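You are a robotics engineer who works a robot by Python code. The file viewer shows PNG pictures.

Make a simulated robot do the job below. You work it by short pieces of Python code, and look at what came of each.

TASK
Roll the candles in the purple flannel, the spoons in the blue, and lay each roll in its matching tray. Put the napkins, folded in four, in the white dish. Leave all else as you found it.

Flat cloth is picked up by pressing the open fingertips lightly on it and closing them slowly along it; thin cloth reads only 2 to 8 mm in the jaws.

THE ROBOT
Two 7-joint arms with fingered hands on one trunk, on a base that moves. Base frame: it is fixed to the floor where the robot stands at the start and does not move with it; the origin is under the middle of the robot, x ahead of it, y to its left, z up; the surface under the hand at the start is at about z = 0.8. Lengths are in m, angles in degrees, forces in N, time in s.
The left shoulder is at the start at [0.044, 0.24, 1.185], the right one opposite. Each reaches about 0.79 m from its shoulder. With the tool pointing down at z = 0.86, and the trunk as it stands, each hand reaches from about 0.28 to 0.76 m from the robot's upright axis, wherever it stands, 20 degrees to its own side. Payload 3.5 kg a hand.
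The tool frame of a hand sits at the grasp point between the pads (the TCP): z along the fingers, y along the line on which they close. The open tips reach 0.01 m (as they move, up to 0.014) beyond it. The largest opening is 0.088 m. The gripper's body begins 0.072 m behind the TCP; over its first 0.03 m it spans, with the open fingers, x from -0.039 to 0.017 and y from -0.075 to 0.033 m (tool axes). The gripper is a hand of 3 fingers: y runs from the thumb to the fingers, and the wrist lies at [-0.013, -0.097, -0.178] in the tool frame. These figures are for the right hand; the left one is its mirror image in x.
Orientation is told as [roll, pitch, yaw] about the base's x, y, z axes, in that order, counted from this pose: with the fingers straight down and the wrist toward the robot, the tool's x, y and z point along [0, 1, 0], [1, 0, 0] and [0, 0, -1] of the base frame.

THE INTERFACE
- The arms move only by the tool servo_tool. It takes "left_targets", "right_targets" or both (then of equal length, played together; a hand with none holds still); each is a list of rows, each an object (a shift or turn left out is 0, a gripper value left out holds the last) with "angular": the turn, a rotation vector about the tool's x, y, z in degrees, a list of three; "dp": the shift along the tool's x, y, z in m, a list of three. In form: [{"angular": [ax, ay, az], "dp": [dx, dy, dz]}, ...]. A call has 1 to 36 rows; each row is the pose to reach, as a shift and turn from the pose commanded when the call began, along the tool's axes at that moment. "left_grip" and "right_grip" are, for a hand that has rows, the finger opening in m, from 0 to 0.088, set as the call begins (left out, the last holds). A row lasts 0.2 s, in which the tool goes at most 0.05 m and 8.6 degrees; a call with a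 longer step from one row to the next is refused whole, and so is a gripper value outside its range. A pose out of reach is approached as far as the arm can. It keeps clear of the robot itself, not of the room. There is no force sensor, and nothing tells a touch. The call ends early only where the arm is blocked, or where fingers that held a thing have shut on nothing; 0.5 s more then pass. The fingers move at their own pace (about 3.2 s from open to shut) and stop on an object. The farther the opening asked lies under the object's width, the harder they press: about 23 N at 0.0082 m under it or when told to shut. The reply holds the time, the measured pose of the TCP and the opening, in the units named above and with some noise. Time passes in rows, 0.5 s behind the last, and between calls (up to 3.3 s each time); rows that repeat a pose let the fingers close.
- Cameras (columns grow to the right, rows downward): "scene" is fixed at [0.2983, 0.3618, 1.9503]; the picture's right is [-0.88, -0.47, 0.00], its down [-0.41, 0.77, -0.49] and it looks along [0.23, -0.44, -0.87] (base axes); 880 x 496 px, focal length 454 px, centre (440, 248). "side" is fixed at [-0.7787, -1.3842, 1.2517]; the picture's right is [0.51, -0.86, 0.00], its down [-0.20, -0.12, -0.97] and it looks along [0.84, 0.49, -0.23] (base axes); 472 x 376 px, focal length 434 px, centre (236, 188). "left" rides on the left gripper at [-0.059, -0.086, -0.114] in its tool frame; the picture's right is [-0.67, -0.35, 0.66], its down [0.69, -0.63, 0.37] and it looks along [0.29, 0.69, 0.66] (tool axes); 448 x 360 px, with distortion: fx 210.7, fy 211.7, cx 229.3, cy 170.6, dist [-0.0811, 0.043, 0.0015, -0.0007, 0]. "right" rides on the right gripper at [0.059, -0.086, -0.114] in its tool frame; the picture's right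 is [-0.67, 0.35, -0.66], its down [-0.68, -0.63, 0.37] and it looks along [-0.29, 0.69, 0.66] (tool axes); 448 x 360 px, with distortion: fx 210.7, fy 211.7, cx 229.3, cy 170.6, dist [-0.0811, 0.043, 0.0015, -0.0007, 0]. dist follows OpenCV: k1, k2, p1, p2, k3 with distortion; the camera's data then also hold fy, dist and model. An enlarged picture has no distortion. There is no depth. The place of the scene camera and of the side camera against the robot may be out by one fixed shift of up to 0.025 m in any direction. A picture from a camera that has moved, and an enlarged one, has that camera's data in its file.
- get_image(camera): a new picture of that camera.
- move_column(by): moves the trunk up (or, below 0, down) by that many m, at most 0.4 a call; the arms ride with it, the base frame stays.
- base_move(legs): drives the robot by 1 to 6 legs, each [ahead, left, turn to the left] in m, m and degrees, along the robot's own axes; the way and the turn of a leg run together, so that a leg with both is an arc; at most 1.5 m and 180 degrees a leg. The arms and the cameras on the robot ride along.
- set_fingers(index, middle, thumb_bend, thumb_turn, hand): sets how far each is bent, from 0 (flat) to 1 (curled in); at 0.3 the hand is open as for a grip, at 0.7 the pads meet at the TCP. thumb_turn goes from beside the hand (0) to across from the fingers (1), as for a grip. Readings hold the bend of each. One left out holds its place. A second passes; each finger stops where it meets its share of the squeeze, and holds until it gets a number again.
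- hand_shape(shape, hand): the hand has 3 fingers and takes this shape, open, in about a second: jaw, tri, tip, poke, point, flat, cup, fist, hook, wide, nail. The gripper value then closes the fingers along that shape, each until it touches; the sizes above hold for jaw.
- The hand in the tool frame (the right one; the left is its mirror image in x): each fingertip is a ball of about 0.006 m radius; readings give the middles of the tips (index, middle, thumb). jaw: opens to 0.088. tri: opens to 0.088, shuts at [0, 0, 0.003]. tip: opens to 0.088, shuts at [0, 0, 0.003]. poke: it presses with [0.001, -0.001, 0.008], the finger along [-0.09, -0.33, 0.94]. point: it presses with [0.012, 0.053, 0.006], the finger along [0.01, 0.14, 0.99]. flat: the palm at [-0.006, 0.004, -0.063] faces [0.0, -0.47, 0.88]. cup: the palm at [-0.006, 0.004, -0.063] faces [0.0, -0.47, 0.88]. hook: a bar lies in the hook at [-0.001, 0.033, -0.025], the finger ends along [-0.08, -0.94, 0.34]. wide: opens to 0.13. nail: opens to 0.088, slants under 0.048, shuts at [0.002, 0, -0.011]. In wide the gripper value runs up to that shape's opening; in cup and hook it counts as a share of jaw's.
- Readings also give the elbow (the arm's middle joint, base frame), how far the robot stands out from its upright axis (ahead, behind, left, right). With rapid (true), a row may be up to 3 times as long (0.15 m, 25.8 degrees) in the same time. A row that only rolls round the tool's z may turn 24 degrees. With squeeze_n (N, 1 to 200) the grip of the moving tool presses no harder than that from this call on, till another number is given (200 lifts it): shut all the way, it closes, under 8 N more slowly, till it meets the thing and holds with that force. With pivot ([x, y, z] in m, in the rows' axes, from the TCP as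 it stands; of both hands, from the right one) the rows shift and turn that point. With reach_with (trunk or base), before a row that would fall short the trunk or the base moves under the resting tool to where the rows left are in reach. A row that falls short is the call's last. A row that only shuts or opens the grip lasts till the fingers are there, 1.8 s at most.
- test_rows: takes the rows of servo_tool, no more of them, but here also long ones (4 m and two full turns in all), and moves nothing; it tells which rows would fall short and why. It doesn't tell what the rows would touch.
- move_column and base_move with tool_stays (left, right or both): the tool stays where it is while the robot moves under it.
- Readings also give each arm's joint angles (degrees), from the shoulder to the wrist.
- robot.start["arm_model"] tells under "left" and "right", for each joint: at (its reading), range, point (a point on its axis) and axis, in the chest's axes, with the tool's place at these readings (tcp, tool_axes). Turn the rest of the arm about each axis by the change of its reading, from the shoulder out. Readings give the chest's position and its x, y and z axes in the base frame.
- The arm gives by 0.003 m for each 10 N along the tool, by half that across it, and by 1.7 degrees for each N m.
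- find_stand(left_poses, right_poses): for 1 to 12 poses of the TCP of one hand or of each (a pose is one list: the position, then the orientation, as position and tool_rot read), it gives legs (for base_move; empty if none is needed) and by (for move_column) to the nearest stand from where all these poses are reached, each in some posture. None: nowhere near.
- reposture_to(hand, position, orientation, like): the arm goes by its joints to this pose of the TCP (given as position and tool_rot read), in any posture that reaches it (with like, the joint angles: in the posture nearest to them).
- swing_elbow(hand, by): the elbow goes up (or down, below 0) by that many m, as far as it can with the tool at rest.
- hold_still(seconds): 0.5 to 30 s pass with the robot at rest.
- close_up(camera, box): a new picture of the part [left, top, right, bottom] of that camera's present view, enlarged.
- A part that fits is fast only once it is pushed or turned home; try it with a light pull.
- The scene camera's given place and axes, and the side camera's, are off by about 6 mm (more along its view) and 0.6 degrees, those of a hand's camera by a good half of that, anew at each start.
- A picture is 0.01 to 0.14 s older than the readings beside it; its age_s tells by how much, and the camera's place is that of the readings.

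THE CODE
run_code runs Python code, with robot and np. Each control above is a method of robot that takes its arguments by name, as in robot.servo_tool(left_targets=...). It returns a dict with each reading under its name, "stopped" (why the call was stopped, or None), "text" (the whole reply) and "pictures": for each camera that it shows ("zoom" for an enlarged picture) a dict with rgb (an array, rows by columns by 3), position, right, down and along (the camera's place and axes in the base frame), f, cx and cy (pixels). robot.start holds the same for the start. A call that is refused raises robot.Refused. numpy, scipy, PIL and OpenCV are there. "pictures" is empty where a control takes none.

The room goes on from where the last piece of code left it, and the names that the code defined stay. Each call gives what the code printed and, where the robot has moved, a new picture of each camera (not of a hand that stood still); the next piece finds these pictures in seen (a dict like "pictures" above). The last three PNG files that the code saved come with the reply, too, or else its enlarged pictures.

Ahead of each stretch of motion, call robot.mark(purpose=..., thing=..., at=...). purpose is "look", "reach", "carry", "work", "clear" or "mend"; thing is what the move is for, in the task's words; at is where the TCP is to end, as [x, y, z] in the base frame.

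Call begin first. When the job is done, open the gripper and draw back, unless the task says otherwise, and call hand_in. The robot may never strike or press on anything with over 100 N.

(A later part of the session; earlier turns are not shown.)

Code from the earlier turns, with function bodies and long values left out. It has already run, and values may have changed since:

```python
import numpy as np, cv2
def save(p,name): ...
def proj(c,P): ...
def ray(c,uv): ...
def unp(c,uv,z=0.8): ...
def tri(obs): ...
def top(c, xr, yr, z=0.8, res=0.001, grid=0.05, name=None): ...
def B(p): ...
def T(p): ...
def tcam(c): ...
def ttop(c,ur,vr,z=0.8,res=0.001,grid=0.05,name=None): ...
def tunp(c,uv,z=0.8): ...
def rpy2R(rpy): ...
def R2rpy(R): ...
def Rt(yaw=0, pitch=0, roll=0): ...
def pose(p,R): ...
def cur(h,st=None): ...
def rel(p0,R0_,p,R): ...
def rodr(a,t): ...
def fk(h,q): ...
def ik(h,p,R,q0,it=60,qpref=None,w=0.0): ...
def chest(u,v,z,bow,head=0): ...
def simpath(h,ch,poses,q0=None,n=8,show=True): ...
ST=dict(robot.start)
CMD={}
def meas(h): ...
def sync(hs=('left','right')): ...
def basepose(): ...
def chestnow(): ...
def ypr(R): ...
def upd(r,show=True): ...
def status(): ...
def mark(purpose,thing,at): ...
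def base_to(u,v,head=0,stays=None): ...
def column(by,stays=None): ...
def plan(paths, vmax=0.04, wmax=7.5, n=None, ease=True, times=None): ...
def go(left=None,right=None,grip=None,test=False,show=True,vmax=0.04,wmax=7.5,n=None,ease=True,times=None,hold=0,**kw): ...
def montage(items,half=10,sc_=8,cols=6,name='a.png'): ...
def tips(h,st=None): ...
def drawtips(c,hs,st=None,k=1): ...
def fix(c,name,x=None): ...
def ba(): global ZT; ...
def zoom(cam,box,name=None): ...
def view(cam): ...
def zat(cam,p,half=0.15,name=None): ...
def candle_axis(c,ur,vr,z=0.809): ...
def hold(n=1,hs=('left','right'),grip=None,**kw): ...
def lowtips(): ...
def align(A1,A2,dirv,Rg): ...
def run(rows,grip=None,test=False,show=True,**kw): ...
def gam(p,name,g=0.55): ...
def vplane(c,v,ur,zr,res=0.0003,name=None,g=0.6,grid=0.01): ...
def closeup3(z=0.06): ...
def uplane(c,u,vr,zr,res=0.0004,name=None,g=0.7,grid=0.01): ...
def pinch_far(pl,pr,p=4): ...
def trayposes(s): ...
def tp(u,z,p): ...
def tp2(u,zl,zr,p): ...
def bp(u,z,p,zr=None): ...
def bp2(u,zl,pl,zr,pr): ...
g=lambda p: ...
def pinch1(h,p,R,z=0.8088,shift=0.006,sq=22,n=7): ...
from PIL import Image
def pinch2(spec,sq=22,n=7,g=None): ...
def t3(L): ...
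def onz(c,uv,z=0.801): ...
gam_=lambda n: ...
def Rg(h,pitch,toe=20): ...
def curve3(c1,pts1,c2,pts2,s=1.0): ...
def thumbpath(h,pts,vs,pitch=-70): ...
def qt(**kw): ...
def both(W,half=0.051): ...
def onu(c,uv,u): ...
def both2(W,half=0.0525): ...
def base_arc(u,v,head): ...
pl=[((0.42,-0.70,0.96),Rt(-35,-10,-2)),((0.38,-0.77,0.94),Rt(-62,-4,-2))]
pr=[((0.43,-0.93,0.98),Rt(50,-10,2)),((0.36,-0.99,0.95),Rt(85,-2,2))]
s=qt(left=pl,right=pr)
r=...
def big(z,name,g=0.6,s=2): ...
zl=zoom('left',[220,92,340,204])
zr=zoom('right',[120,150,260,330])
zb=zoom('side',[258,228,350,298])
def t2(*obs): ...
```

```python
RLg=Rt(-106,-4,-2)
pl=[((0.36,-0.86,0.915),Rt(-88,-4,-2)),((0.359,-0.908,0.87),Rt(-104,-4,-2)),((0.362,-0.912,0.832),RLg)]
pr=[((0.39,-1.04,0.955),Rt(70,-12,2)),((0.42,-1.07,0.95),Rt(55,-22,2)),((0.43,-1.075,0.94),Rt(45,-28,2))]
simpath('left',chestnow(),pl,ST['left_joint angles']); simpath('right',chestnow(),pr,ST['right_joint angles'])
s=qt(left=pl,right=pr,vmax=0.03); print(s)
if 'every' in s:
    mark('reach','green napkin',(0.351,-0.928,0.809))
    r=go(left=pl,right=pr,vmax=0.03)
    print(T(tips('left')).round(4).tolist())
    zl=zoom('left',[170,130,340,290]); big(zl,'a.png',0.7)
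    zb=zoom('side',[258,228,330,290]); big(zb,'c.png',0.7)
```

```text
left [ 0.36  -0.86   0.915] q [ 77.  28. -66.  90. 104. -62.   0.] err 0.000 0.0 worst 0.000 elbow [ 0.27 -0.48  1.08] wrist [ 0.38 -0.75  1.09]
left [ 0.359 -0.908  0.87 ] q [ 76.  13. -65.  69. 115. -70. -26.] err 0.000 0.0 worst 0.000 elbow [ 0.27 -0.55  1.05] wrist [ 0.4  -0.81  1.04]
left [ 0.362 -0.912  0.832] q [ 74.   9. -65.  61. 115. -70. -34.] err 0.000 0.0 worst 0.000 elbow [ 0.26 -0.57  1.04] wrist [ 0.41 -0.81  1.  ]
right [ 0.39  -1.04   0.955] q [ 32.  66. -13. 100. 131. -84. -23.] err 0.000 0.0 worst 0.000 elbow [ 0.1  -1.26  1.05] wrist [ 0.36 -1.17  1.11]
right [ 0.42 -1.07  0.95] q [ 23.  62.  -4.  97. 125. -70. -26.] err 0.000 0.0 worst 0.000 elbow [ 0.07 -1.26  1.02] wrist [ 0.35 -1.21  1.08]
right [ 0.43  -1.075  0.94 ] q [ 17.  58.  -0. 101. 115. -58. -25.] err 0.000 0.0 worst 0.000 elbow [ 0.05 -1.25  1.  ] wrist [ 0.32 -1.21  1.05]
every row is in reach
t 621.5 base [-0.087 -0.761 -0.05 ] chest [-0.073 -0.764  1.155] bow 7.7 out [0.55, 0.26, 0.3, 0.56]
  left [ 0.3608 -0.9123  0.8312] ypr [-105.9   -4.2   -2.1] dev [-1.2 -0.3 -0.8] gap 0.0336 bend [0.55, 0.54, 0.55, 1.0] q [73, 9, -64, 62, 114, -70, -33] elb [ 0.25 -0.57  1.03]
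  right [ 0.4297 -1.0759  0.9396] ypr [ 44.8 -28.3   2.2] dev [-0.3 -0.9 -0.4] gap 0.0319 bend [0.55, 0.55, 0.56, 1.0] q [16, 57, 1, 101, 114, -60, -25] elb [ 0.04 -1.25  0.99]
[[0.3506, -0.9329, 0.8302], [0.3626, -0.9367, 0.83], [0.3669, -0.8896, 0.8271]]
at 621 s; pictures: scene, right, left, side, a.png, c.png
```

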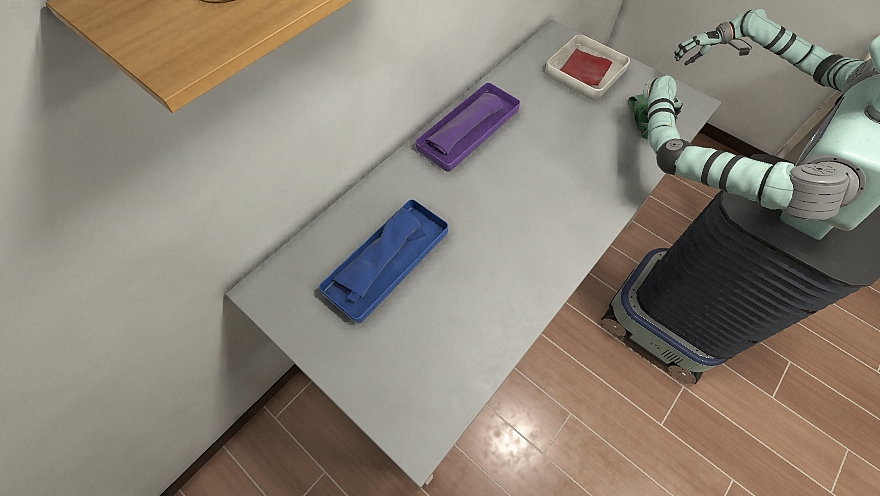

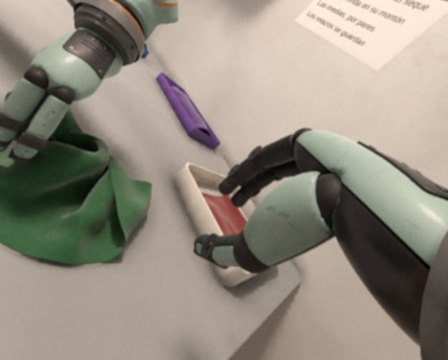

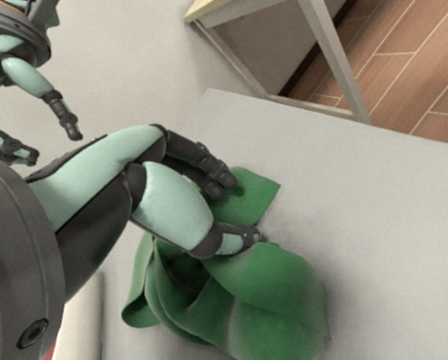

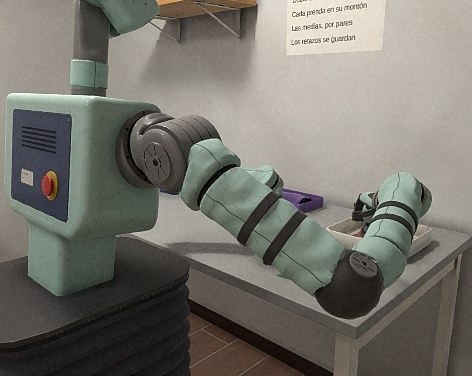

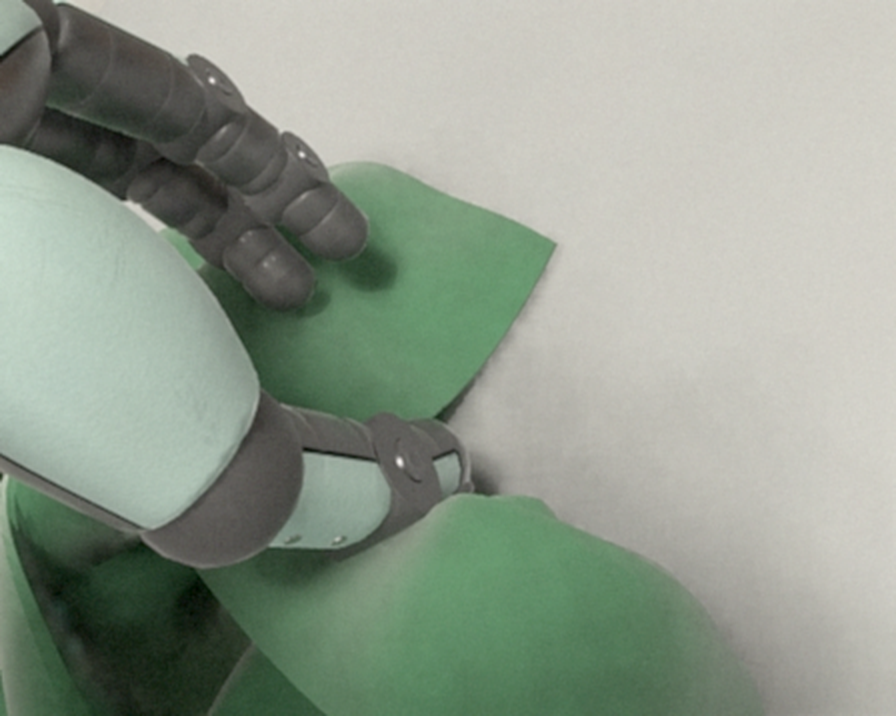

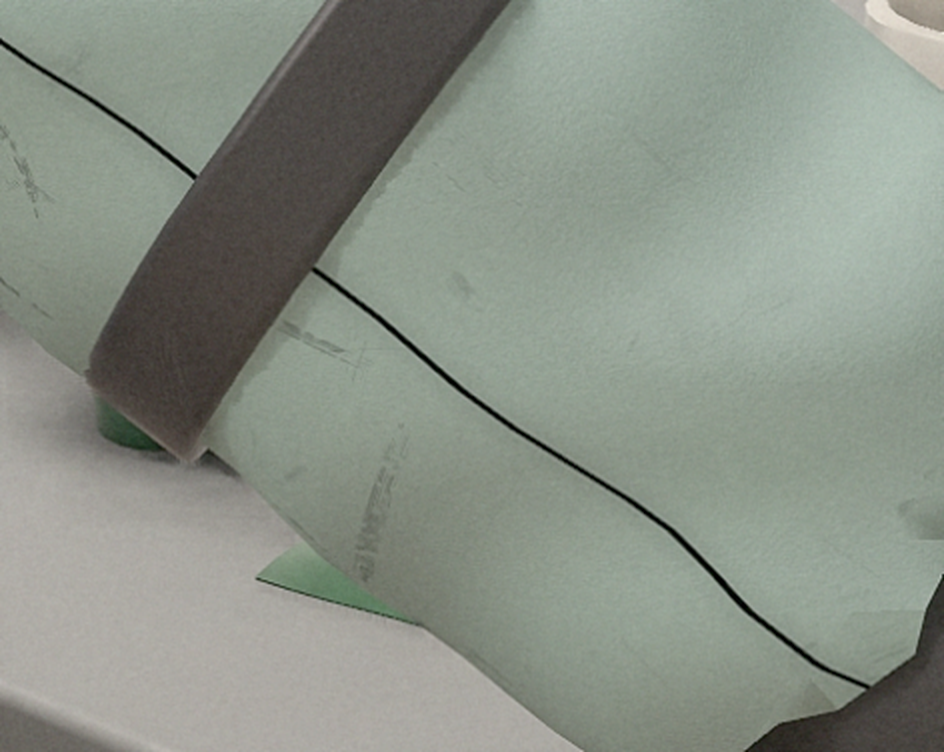

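```python
print('C1',t2((zl,(557,244)),(zb,(257,579))))
r=go(left=[((0.3615,-0.915,0.8102),RLg)],vmax=0.012,show=False); print(T(tips('left')).round(4).tolist(),((meas('left')[0]-CMD['left'][0])*1000).round(1))
zl=zoom('left',[190,150,310,270]); big(zl,'b.png',0.7,1)
r=go(left=[((0.359,-0.922,0.8100),RLg),((0.351,-0.928,0.8095),RLg)],times=[3,4],n=7,ease=False,grip={'left':0.0},squeeze_n=18,show=False); print(T(tips('left')).round(4).tolist(),((meas('left')[0]-CMD['left'][0])*1000).round(1))
zl=zoom('left',[190,150,310,270]); big(zl,'a.png',0.7)
zr=zoom('right',[0,110,160,280]); big(zr,'c.png',0.6)
```

```text
C1 ([0.329, -0.9153, 0.8012], [0.0005, 0.0005])
[[0.3504, -0.9353, 0.8105], [0.3624, -0.9391, 0.8102], [0.367, -0.8922, 0.8079]] [-0.8  0.3  1.3]
[[0.3453, -0.9284, 0.8084], [0.3604, -0.9299, 0.8075], [0.3538, -0.922, 0.8071]] [-0.1  0.1  2.1]
at 625 s; pictures: scene, left, side, b.png, a.png, c.png
```

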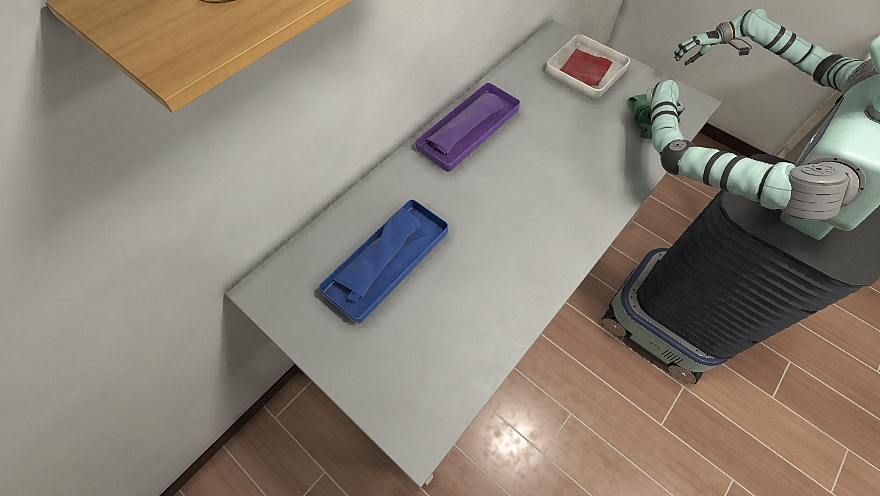

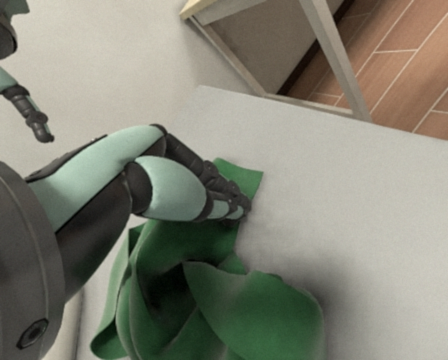

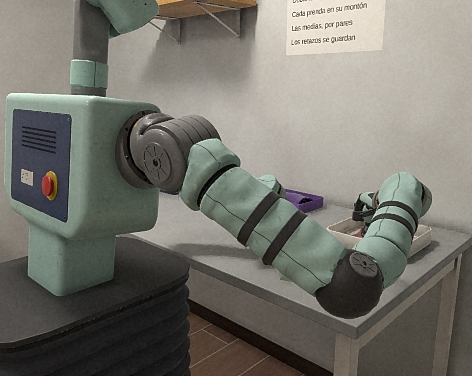

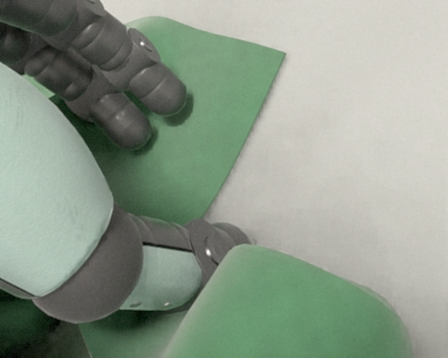

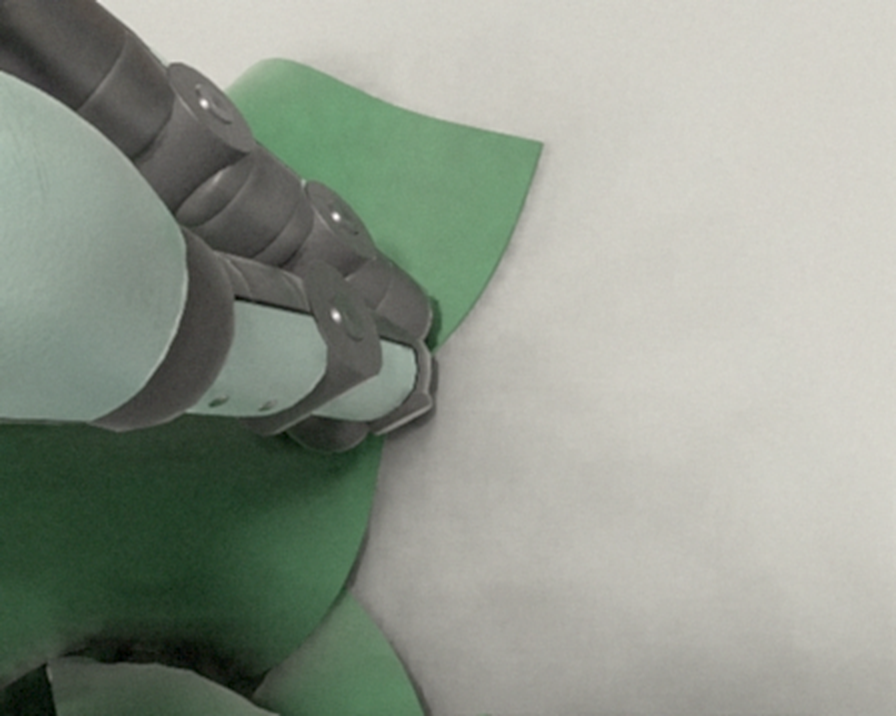

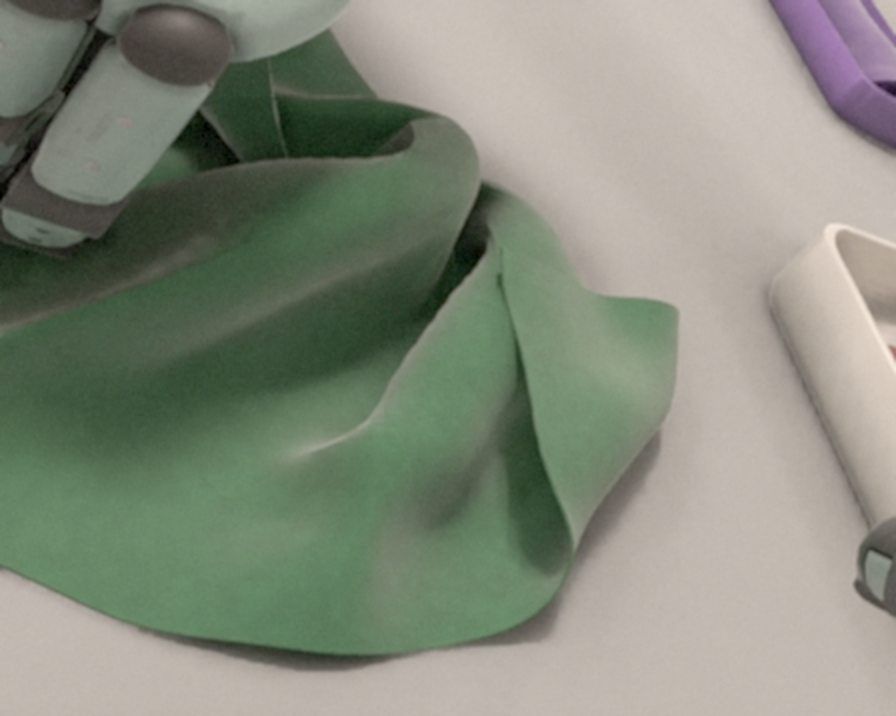

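```python
ttop(zl,(0.29,0.40),(-0.99,-0.89),0.802,res=0.0002,grid=0.01,name='a.png')
print(onz(zl,(543/2,143/2),0.8015),onz(zl,(470/2,320/2),0.8015),onz(zl,(375/2,480/2),0.8015))
```

```text
[ 0.3185 -0.9307  0.8015] [ 0.3415 -0.9233  0.8015] [ 0.3639 -0.9205  0.8015]
at 625 s; pictures: a.png
```

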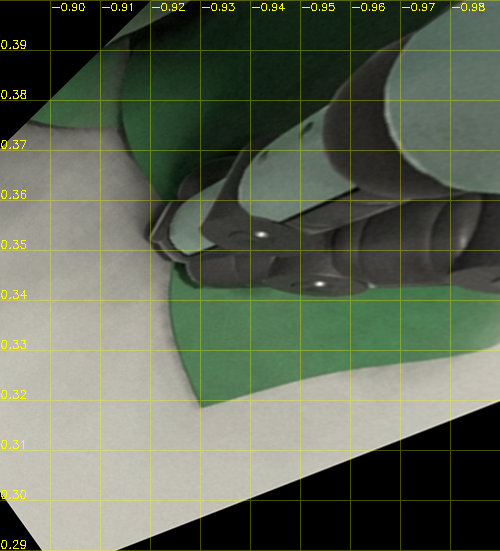

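```python
mark('mend','green napkin',(0.340,-0.935,0.808))
RLg=Rt(-82,0,-2)
r=go(left=[((0.350,-0.928,0.821),Rt(-103,-3,-2))],n=1,show=False)
r=go(left=[((0.339,-0.930,0.823),RLg)],grip={'left':0.034},show=False)
pinch1('left',(0.339,-0.930),RLg,z=0.8085,shift=-0.005,sq=18)
zl=zoom('left',[190,150,310,270]); big(zl,'a.png',0.7)
```

```text
down [[0.3351, -0.9538, 0.8068], [0.3496, -0.9512, 0.8075], [0.3344, -0.9061, 0.8071]] [-1.1 -0.   1.6]
shut [[0.3336, -0.9385, 0.8073], [0.351, -0.9334, 0.8072], [0.339, -0.9293, 0.8082]] [-0.7  0.6  3.1] 0.0
at 631 s; pictures: scene, left, side, a.png
```

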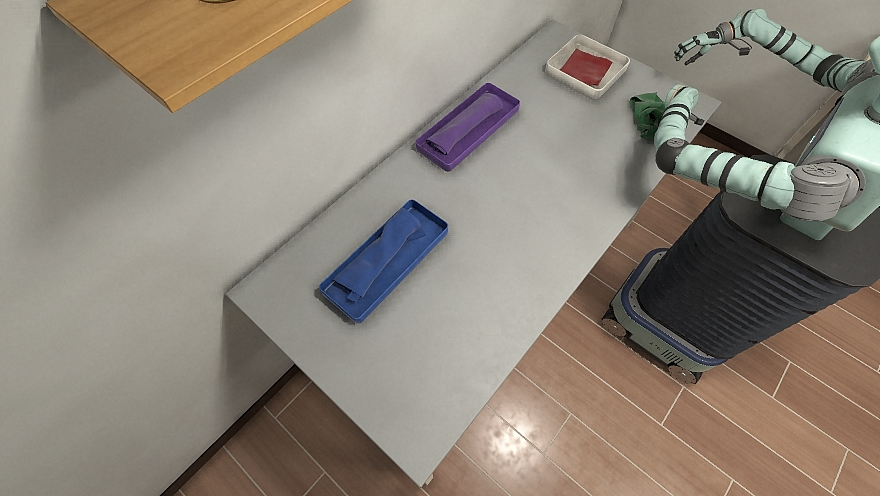

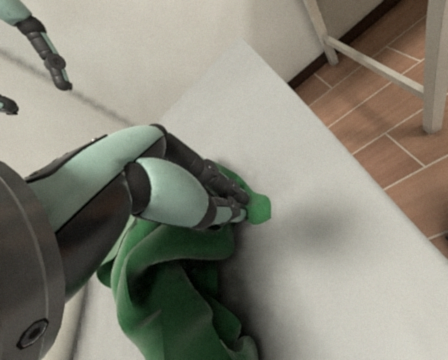

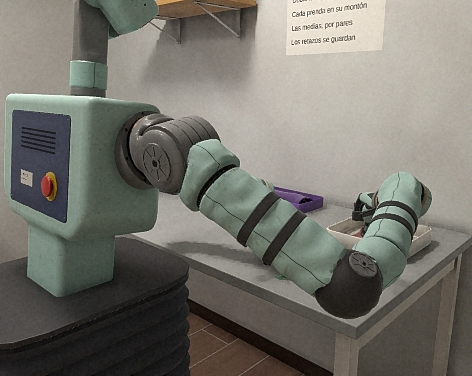

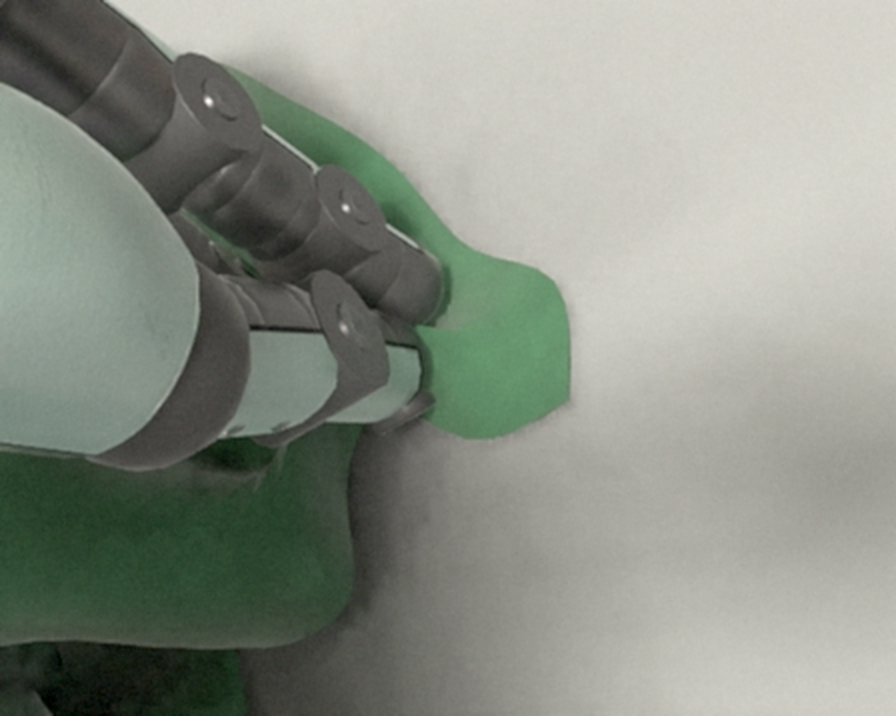

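```python
p,R=CMD['left']
r=go(left=[(p+[0.003,0,0.03],R)],vmax=0.012)
zl=zoom('left',[180,140,320,290]); big(zl,'a.png',0.7)
zr=zoom('right',[0,110,160,280]); big(zr,'c.png',0.6)
```

```text
t 632.6 base [-0.087 -0.761 -0.05 ] chest [-0.073 -0.764  1.154] bow 7.8 out [0.55, 0.26, 0.3, 0.56]
  left [ 0.3416 -0.9347  0.8377] ypr [-82.2   0.   -2.3] dev [-1.1  0.2 -0.3] gap 0.0 bend [0.71, 0.7, 0.7, 1.0] q [78, 12, -74, 77, 89, -56, 10] elb [ 0.26 -0.56  1.05]
  right [ 0.4302 -1.0763  0.9397] ypr [ 44.8 -28.2   2.1] dev [ 0.2 -1.3 -0.3] gap 0.0319 bend [0.55, 0.55, 0.56, 1.0] q [17, 57, 1, 101, 114, -60, -24] elb [ 0.04 -1.25  0.99]
at 633 s; pictures: scene, left, side, a.png, c.png
```

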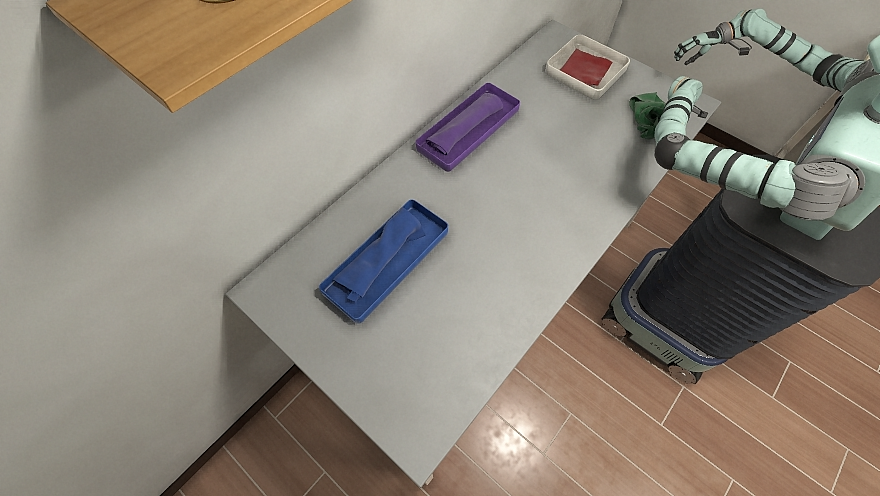

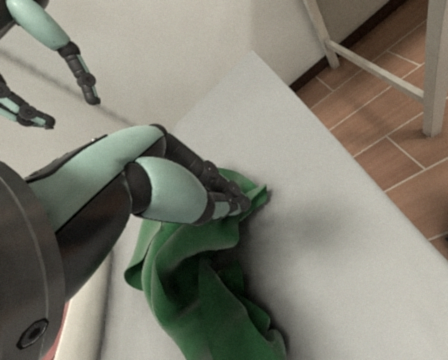

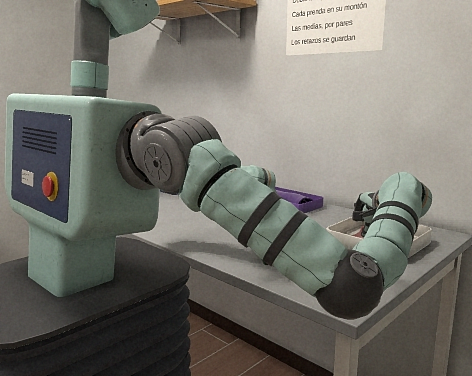

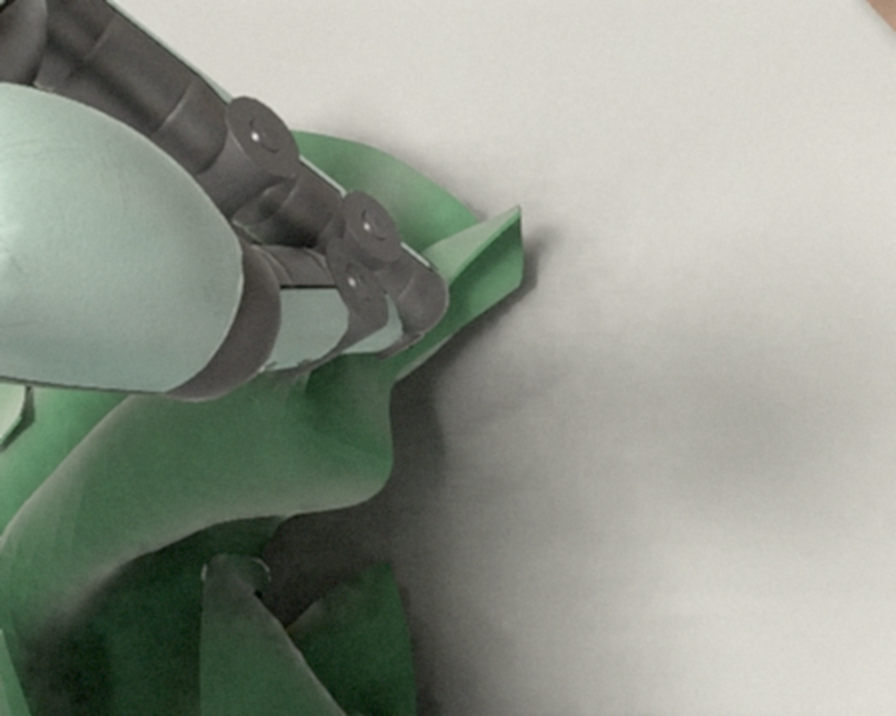

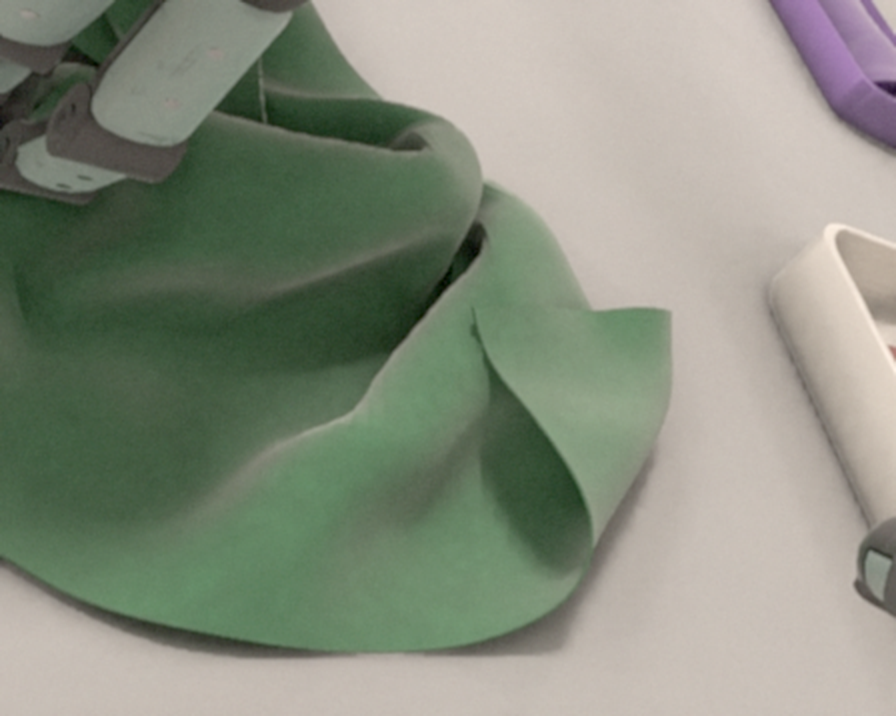

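```python
ch=chest(-0.10+0.014,-0.84,1.155,7.7)
S=[(0.025,1.14),(0.02,1.105),(-0.057,1.045),(-0.12,0.99),(-0.17,0.938),(-0.067,0.895),(-0.017,0.82)]
simpath('right',ch,[((0.34,-0.94,0.81),Rt(100,0,0)),((0.29,-0.98,0.87),Rt(50,0,0)),((0.29,-0.9,1.0),Rt(10,0,0))]+[((0.265,-0.75+s,z),Rt(-10,0,0)) for s,z in S],ST['right_joint angles'])
simpath('left',ch,[((0.46,-0.95,0.84),Rt(-80,-25,0))]+[((0.50,-0.75+s,z),Rt(-70,0,0)) for s,z in S],ST['left_joint angles'])
for nm,p,zz in [('corner',(523,280),0.803),('peak',(520,207),0.815),('peak',(520,207),0.82),('edge',(460,328),0.803),('edge2',(395,382),0.806),('arch',(390,480),0.825),('near edge',(470,220),0.803),('shadow',(550,240),0.8003)]:
    print(nm,onz(zl,(p[0]/2,p[1]/2),zz))
zr2=zoom('right',[0,120,60,220]); big(zr2,'b.png',0.5)
```

```text
right [ 0.34 -0.94  0.81] q [ 44.  39. -41.  95. 109. -88. -29.] err 0.000 0.0 worst 0.000 elbow [ 0.16 -1.23  0.97] wrist [ 0.37 -1.03  0.99]
right [ 0.29 -0.98  0.87] q [ 30.  54. -33. 131.  75. -82.  37.] err 0.000 0.0 worst 0.000 elbow [ 0.09 -1.3   0.99] wrist [ 0.24 -1.06  1.05]
right [ 0.29 -0.9   1.  ] q [  73.   43.  -53.  137.  100. -135.  134.] err 0.000 0.0 worst 0.000 elbow [ 0.24 -1.2   1.1 ] wrist [ 0.2  -0.93  1.18]
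right [ 0.265 -0.725  1.14 ] q [ 123.   18.  -67.   99.  133. -137.  166.] err 0.000 0.0 worst 0.000 elbow [ 0.24 -1.    1.3 ] wrist [ 0.17 -0.72  1.32]
right [ 0.265 -0.73   1.105] q [ 119.   17.  -69.  103.  129. -136.  168.] err 0.000 0.0 worst 0.000 elbow [ 0.25 -1.    1.28] wrist [ 0.17 -0.73  1.28]
right [ 0.265 -0.807  1.045] q [ 112.   29.  -76.  122.  120. -129.  171.] err 0.000 0.0 worst 0.000 elbow [ 0.26 -1.07  1.26] wrist [ 0.17 -0.8   1.22]
right [ 0.265 -0.87   0.99 ] q [ 104.   38.  -82.  134.  108. -125.  171.] err 0.000 0.0 worst 0.000 elbow [ 0.27 -1.13  1.23] wrist [ 0.17 -0.87  1.17]
right [ 0.265 -0.92   0.938] q [  92.   45.  -86.  140.   95. -125.  168.] err 0.000 0.0 worst 0.000 elbow [ 0.26 -1.18  1.17] wrist [ 0.17 -0.92  1.12]
right [ 0.265 -0.817  0.895] q [ 120.   17. -111.  120.   90.  -88.  171.] err 0.001 0.6 worst 0.001 elbow [ 0.25 -1.    1.27] wrist [ 0.17 -0.81  1.07]
right [ 0.265 -0.767  0.82 ] q [  69.   10.  -82.  105.   77. -136.  164.] err 0.000 0.0 worst 0.001 elbow [ 0.23 -1.04  1.01] wrist [ 0.17 -0.76  1.  ]
left [ 0.46 -0.95  0.84] q [ 63.  14. -50.  56. 114. -48. -48.] err 0.000 0.0 worst 0.000 elbow [ 0.23 -0.6   1.  ] wrist [ 0.44 -0.79  0.96]
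left [ 0.5   -0.725  1.14 ] q [ 97.  49. -58.  65. 137. -93.  -3.] err 0.000 0.0 worst 0.000 elbow [ 0.25 -0.49  1.22] wrist [ 0.48 -0.63  1.32]
left [ 0.5   -0.73   1.105] q [ 93.  49. -58.  68. 134. -88.  -5.] err 0.000 0.0 worst 0.000 elbow [ 0.25 -0.48  1.2 ] wrist [ 0.48 -0.63  1.28]
left [ 0.5   -0.807  1.045] q [ 91.  40. -61.  68. 123. -78.  -3.] err 0.000 0.0 worst 0.000 elbow [ 0.27 -0.52  1.18] wrist [ 0.48 -0.71  1.22]
left [ 0.5  -0.87  0.99] q [ 90.  29. -64.  62. 116. -71.  -3.] err 0.000 0.0 worst 0.000 elbow [ 0.27 -0.57  1.15] wrist [ 0.48 -0.77  1.17]
left [ 0.5   -0.92   0.938] q [ 88.  19. -66.  52. 111. -65.  -7.] err 0.000 0.0 worst 0.000 elbow [ 0.27 -0.62  1.12] wrist [ 0.48 -0.82  1.12]
left [ 0.5   -0.817  0.895] q [ 78.  33. -64.  65. 111. -63. -13.] err 0.000 0.0 worst 0.000 elbow [ 0.26 -0.54  1.09] wrist [ 0.48 -0.72  1.07]
left [ 0.5   -0.767  0.82 ] q [ 69.  33. -63.  60. 111. -59. -26.] err 0.000 0.0 worst 0.000 elbow [ 0.24 -0.52  1.05] wrist [ 0.48 -0.67  1.  ]
corner [ 0.3306 -0.9468  0.803 ]
peak [ 0.3213 -0.9518  0.815 ]
peak [ 0.3196 -0.9483  0.82  ]
edge [ 0.3457 -0.9457  0.803 ]
edge2 [ 0.3607 -0.942   0.806 ]
arch [ 0.3559 -0.9171  0.825 ]
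near edge [ 0.3354 -0.9643  0.803 ]
shadow [ 0.3236 -0.9523  0.8003]
at 633 s; pictures: b.png
```

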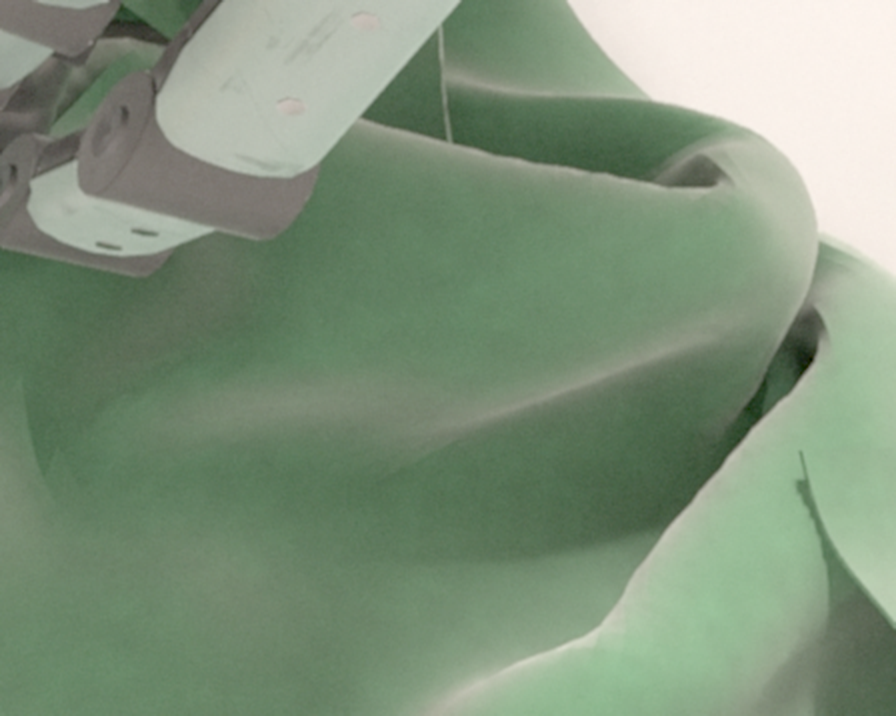

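```python
RLg=Rt(-80,-16,-2)
r=go(left=[((0.336,-0.915,0.845),RLg)],grip={'left':0.034},vmax=0.012,show=False)
zl2=zoom('left',[180,120,320,270]); big(zl2,'a.png',0.6)
zr=zoom('right',[0,140,80,250]); big(zr,'c.png',0.5)
print(T(tips('left')).round(4).tolist())
```

```text
[[0.3342, -0.938, 0.848], [0.3486, -0.9365, 0.8488], [0.3322, -0.8924, 0.8361]]
at 634 s; pictures: scene, left, side, a.png, c.png
```

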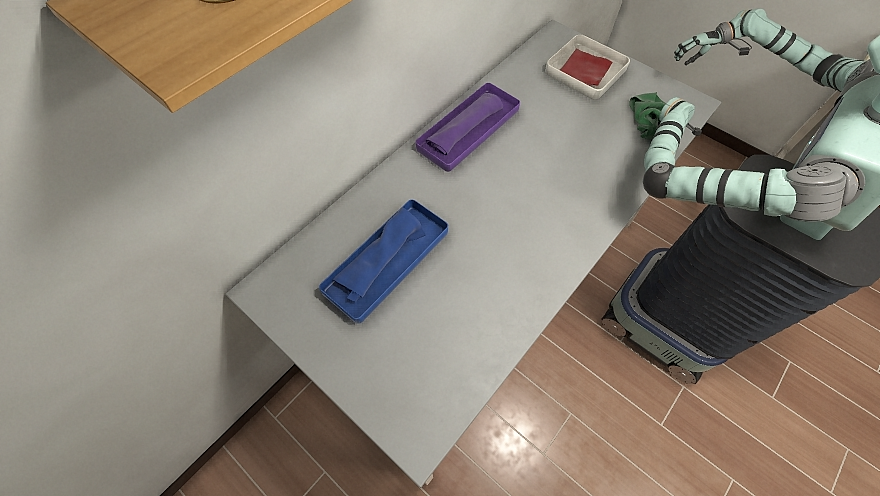

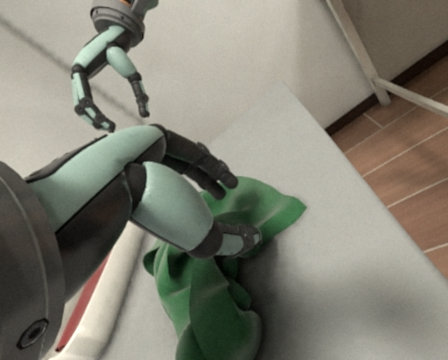

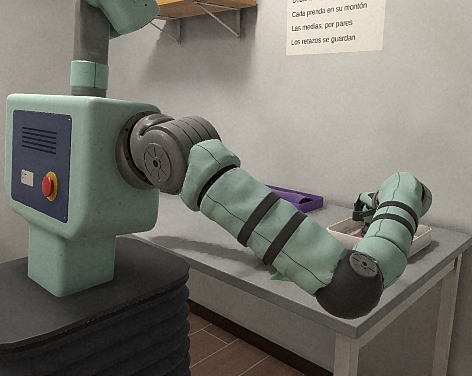

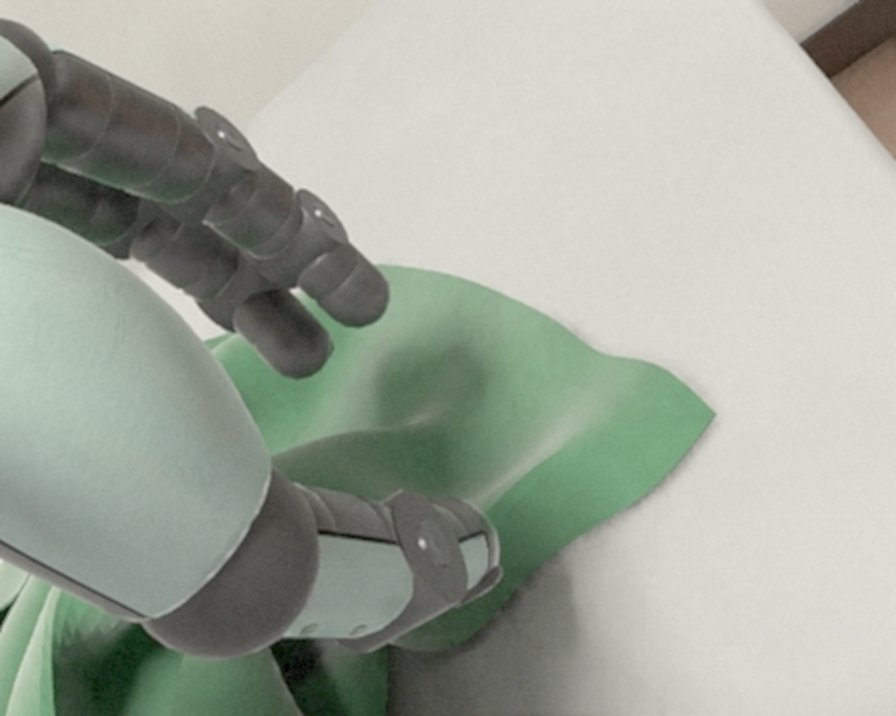

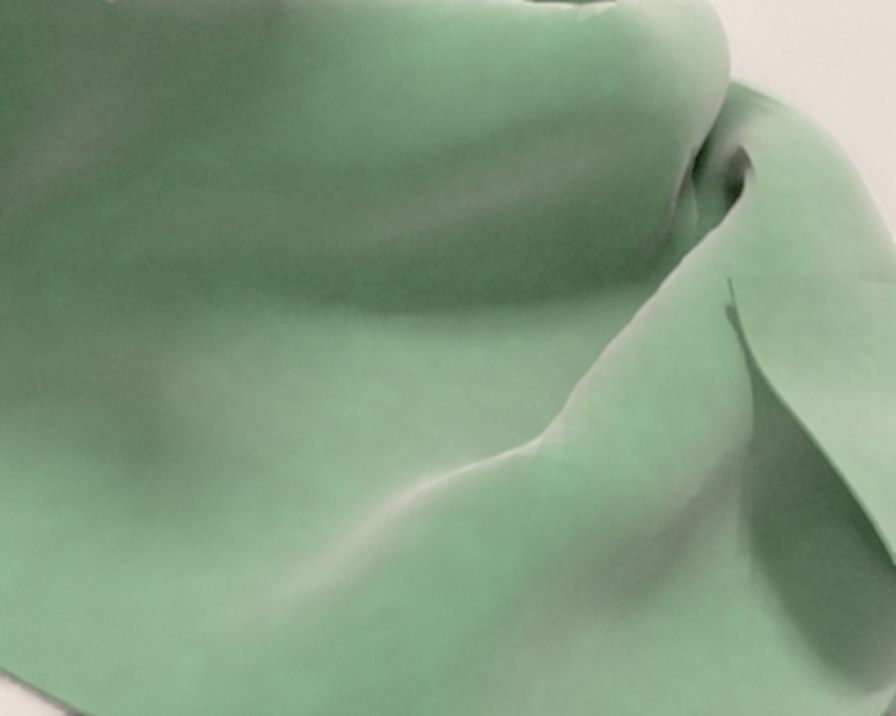

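```python
for nm,p,zz in [('corner',(716,413),0.8015),('left edge',(640,500),0.8015),('left edge2',(550,560),0.802),('near edge',(650,362),0.805),('near2',(590,345),0.802),('near3',(450,275),0.802)]:
    print(nm,onz(zl2,(p[0]/2,p[1]/2),zz))
cl=view('left'); ttop(cl,(0.22,0.42),(-1.05,-0.85),0.801,res=0.0003,grid=0.02,name='a.png')
zb=zoom('side',[255,255,315,300]); big(zb,'b.png',0.7,1)
```

```text
corner [ 0.3016 -0.9181  0.8015]
left edge [ 0.3187 -0.9107  0.8015]
left edge2 [ 0.3372 -0.9087  0.802 ]
near edge [ 0.3074 -0.9315  0.805 ]
near2 [ 0.3183 -0.9461  0.802 ]
near3 [ 0.3466 -0.9917  0.802 ]
at 634 s; pictures: a.png, b.png
```

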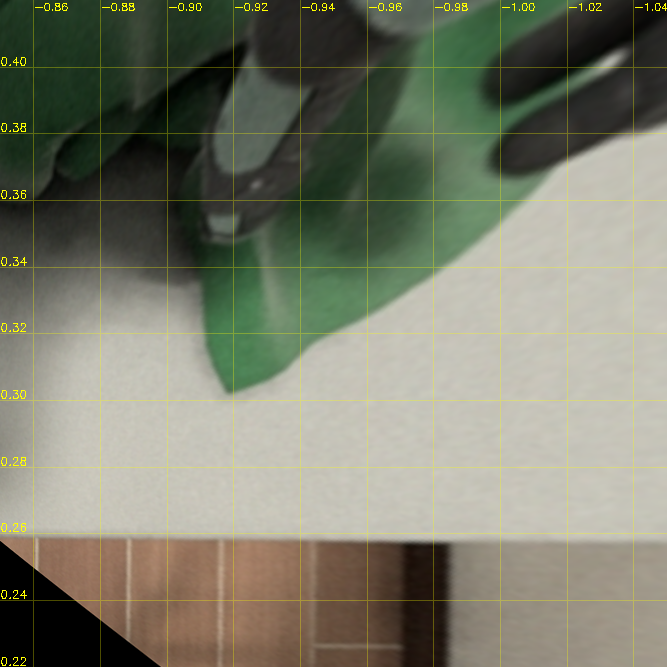

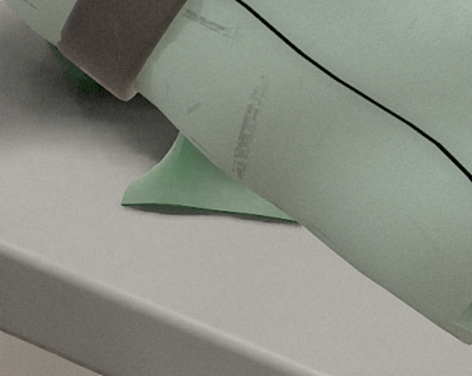

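```python
def byf(f,R,gap):
    return (np.array(f,float)-R@np.array([0.002,gap/2+0.006,0.003]),R)
G=0.046
R1=Rt(-42,3,-2); R2=Rt(-42,-34,-2)
path1=[byf((0.334,-0.932,0.828),Rt(-50,0,-2),G),byf((0.333,-0.931,0.8055),R1,G)]
path2=[byf((0.30,-0.925,0.8055),R1,G),byf((0.266,-0.919,0.8055),R1,G),byf((0.264,-0.919,0.8062),R2,G)]
simpath('left',chestnow(),path1+path2,ST['left_joint angles'])
print(qt(left=path1+path2,vmax=0.02))
```

```text
left [ 0.314 -0.911  0.831] q [ 65.  13. -69.  96.  56. -79.  66.] err 0.000 0.0 worst 0.000 elbow [ 0.24 -0.54  0.99] wrist [ 0.27 -0.82  1.01]
left [ 0.31  -0.913  0.81 ] q [ 63.   9. -70.  92.  54. -84.  75.] err 0.000 0.0 worst 0.000 elbow [ 0.23 -0.55  0.98] wrist [ 0.26 -0.84  0.99]
left [ 0.277 -0.907  0.81 ] q [ 61.  10. -72.  99.  53. -89.  81.] err 0.000 0.0 worst 0.000 elbow [ 0.22 -0.55  0.97] wrist [ 0.22 -0.83  0.99]
left [ 0.243 -0.901  0.81 ] q [ 58.  10. -74. 105.  52. -95.  87.] err 0.000 0.0 worst 0.000 elbow [ 0.21 -0.54  0.96] wrist [ 0.19 -0.83  0.99]
left [ 0.244 -0.903  0.793] q [ 45.  18. -88. 109. -14. -69. 101.] err 0.000 0.0 worst 0.000 elbow [ 0.16 -0.49  0.92] wrist [ 0.12 -0.77  0.89]
every row is in reach
at 634 s; pictures: scene, side
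```

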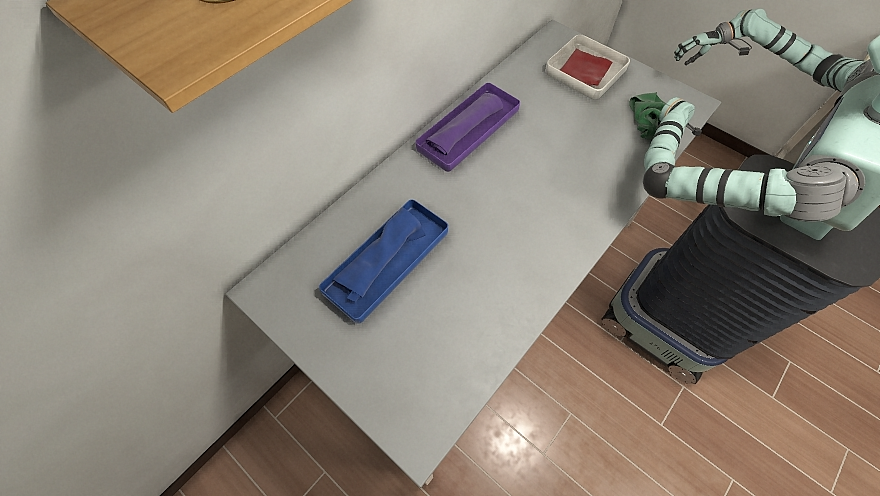

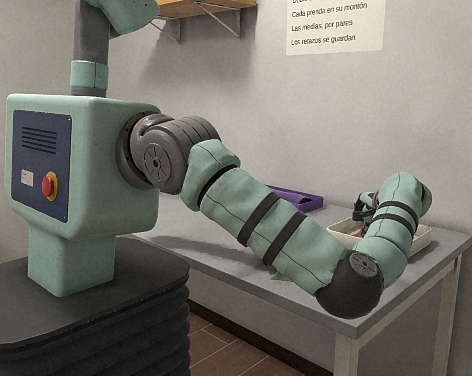

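```python
mark('mend','green napkin',(0.25,-0.908,0.808))
r=go(left=path1,grip={'left':G},vmax=0.015,show=False); print(T(tips('left')).round(4).tolist(),((meas('left')[0]-CMD['left'][0])*1000).round(1))
r=go(left=path2[:2],vmax=0.009); print(T(tips('left')).round(4).tolist(),((meas('left')[0]-CMD['left'][0])*1000).round(1))
zl2=zoom('left',[170,130,330,290]); big(zl2,'a.png',0.6)
cl=view('left'); ttop(cl,(0.20,0.42),(-1.05,-0.85),0.801,res=0.0003,grid=0.02,name='b.png')
```

```text
[[0.3275, -0.9355, 0.8065], [0.3367, -0.9252, 0.8069], [0.2875, -0.893, 0.8112]] [-0.4  0.2  1.6]
t 637.6 base [-0.087 -0.761 -0.05 ] chest [-0.074 -0.764  1.154] bow 7.8 out [0.55, 0.26, 0.3, 0.56]
  left [ 0.2432 -0.9011  0.8122] ypr [-42.    2.5  -1.8] dev [-0.1  0.1  2.1] gap 0.046 bend [0.49, 0.49, 0.5, 1.0] q [59, 10, -74, 106, 52, -96, 88] elb [ 0.21 -0.54  0.96]
  right [ 0.4299 -1.076   0.9397] ypr [ 44.8 -28.2   2.1] dev [-0.1 -1.  -0.3] gap 0.0319 bend [0.55, 0.55, 0.56, 1.0] q [17, 57, 1, 101, 114, -60, -24] elb [ 0.04 -1.25  0.99]
[[0.2613, -0.9239, 0.8066], [0.2708, -0.9146, 0.8065], [0.2208, -0.8812, 0.8115]] [-0.1  0.1  2.1]
at 638 s; pictures: scene, left, side, a.png, b.png
```

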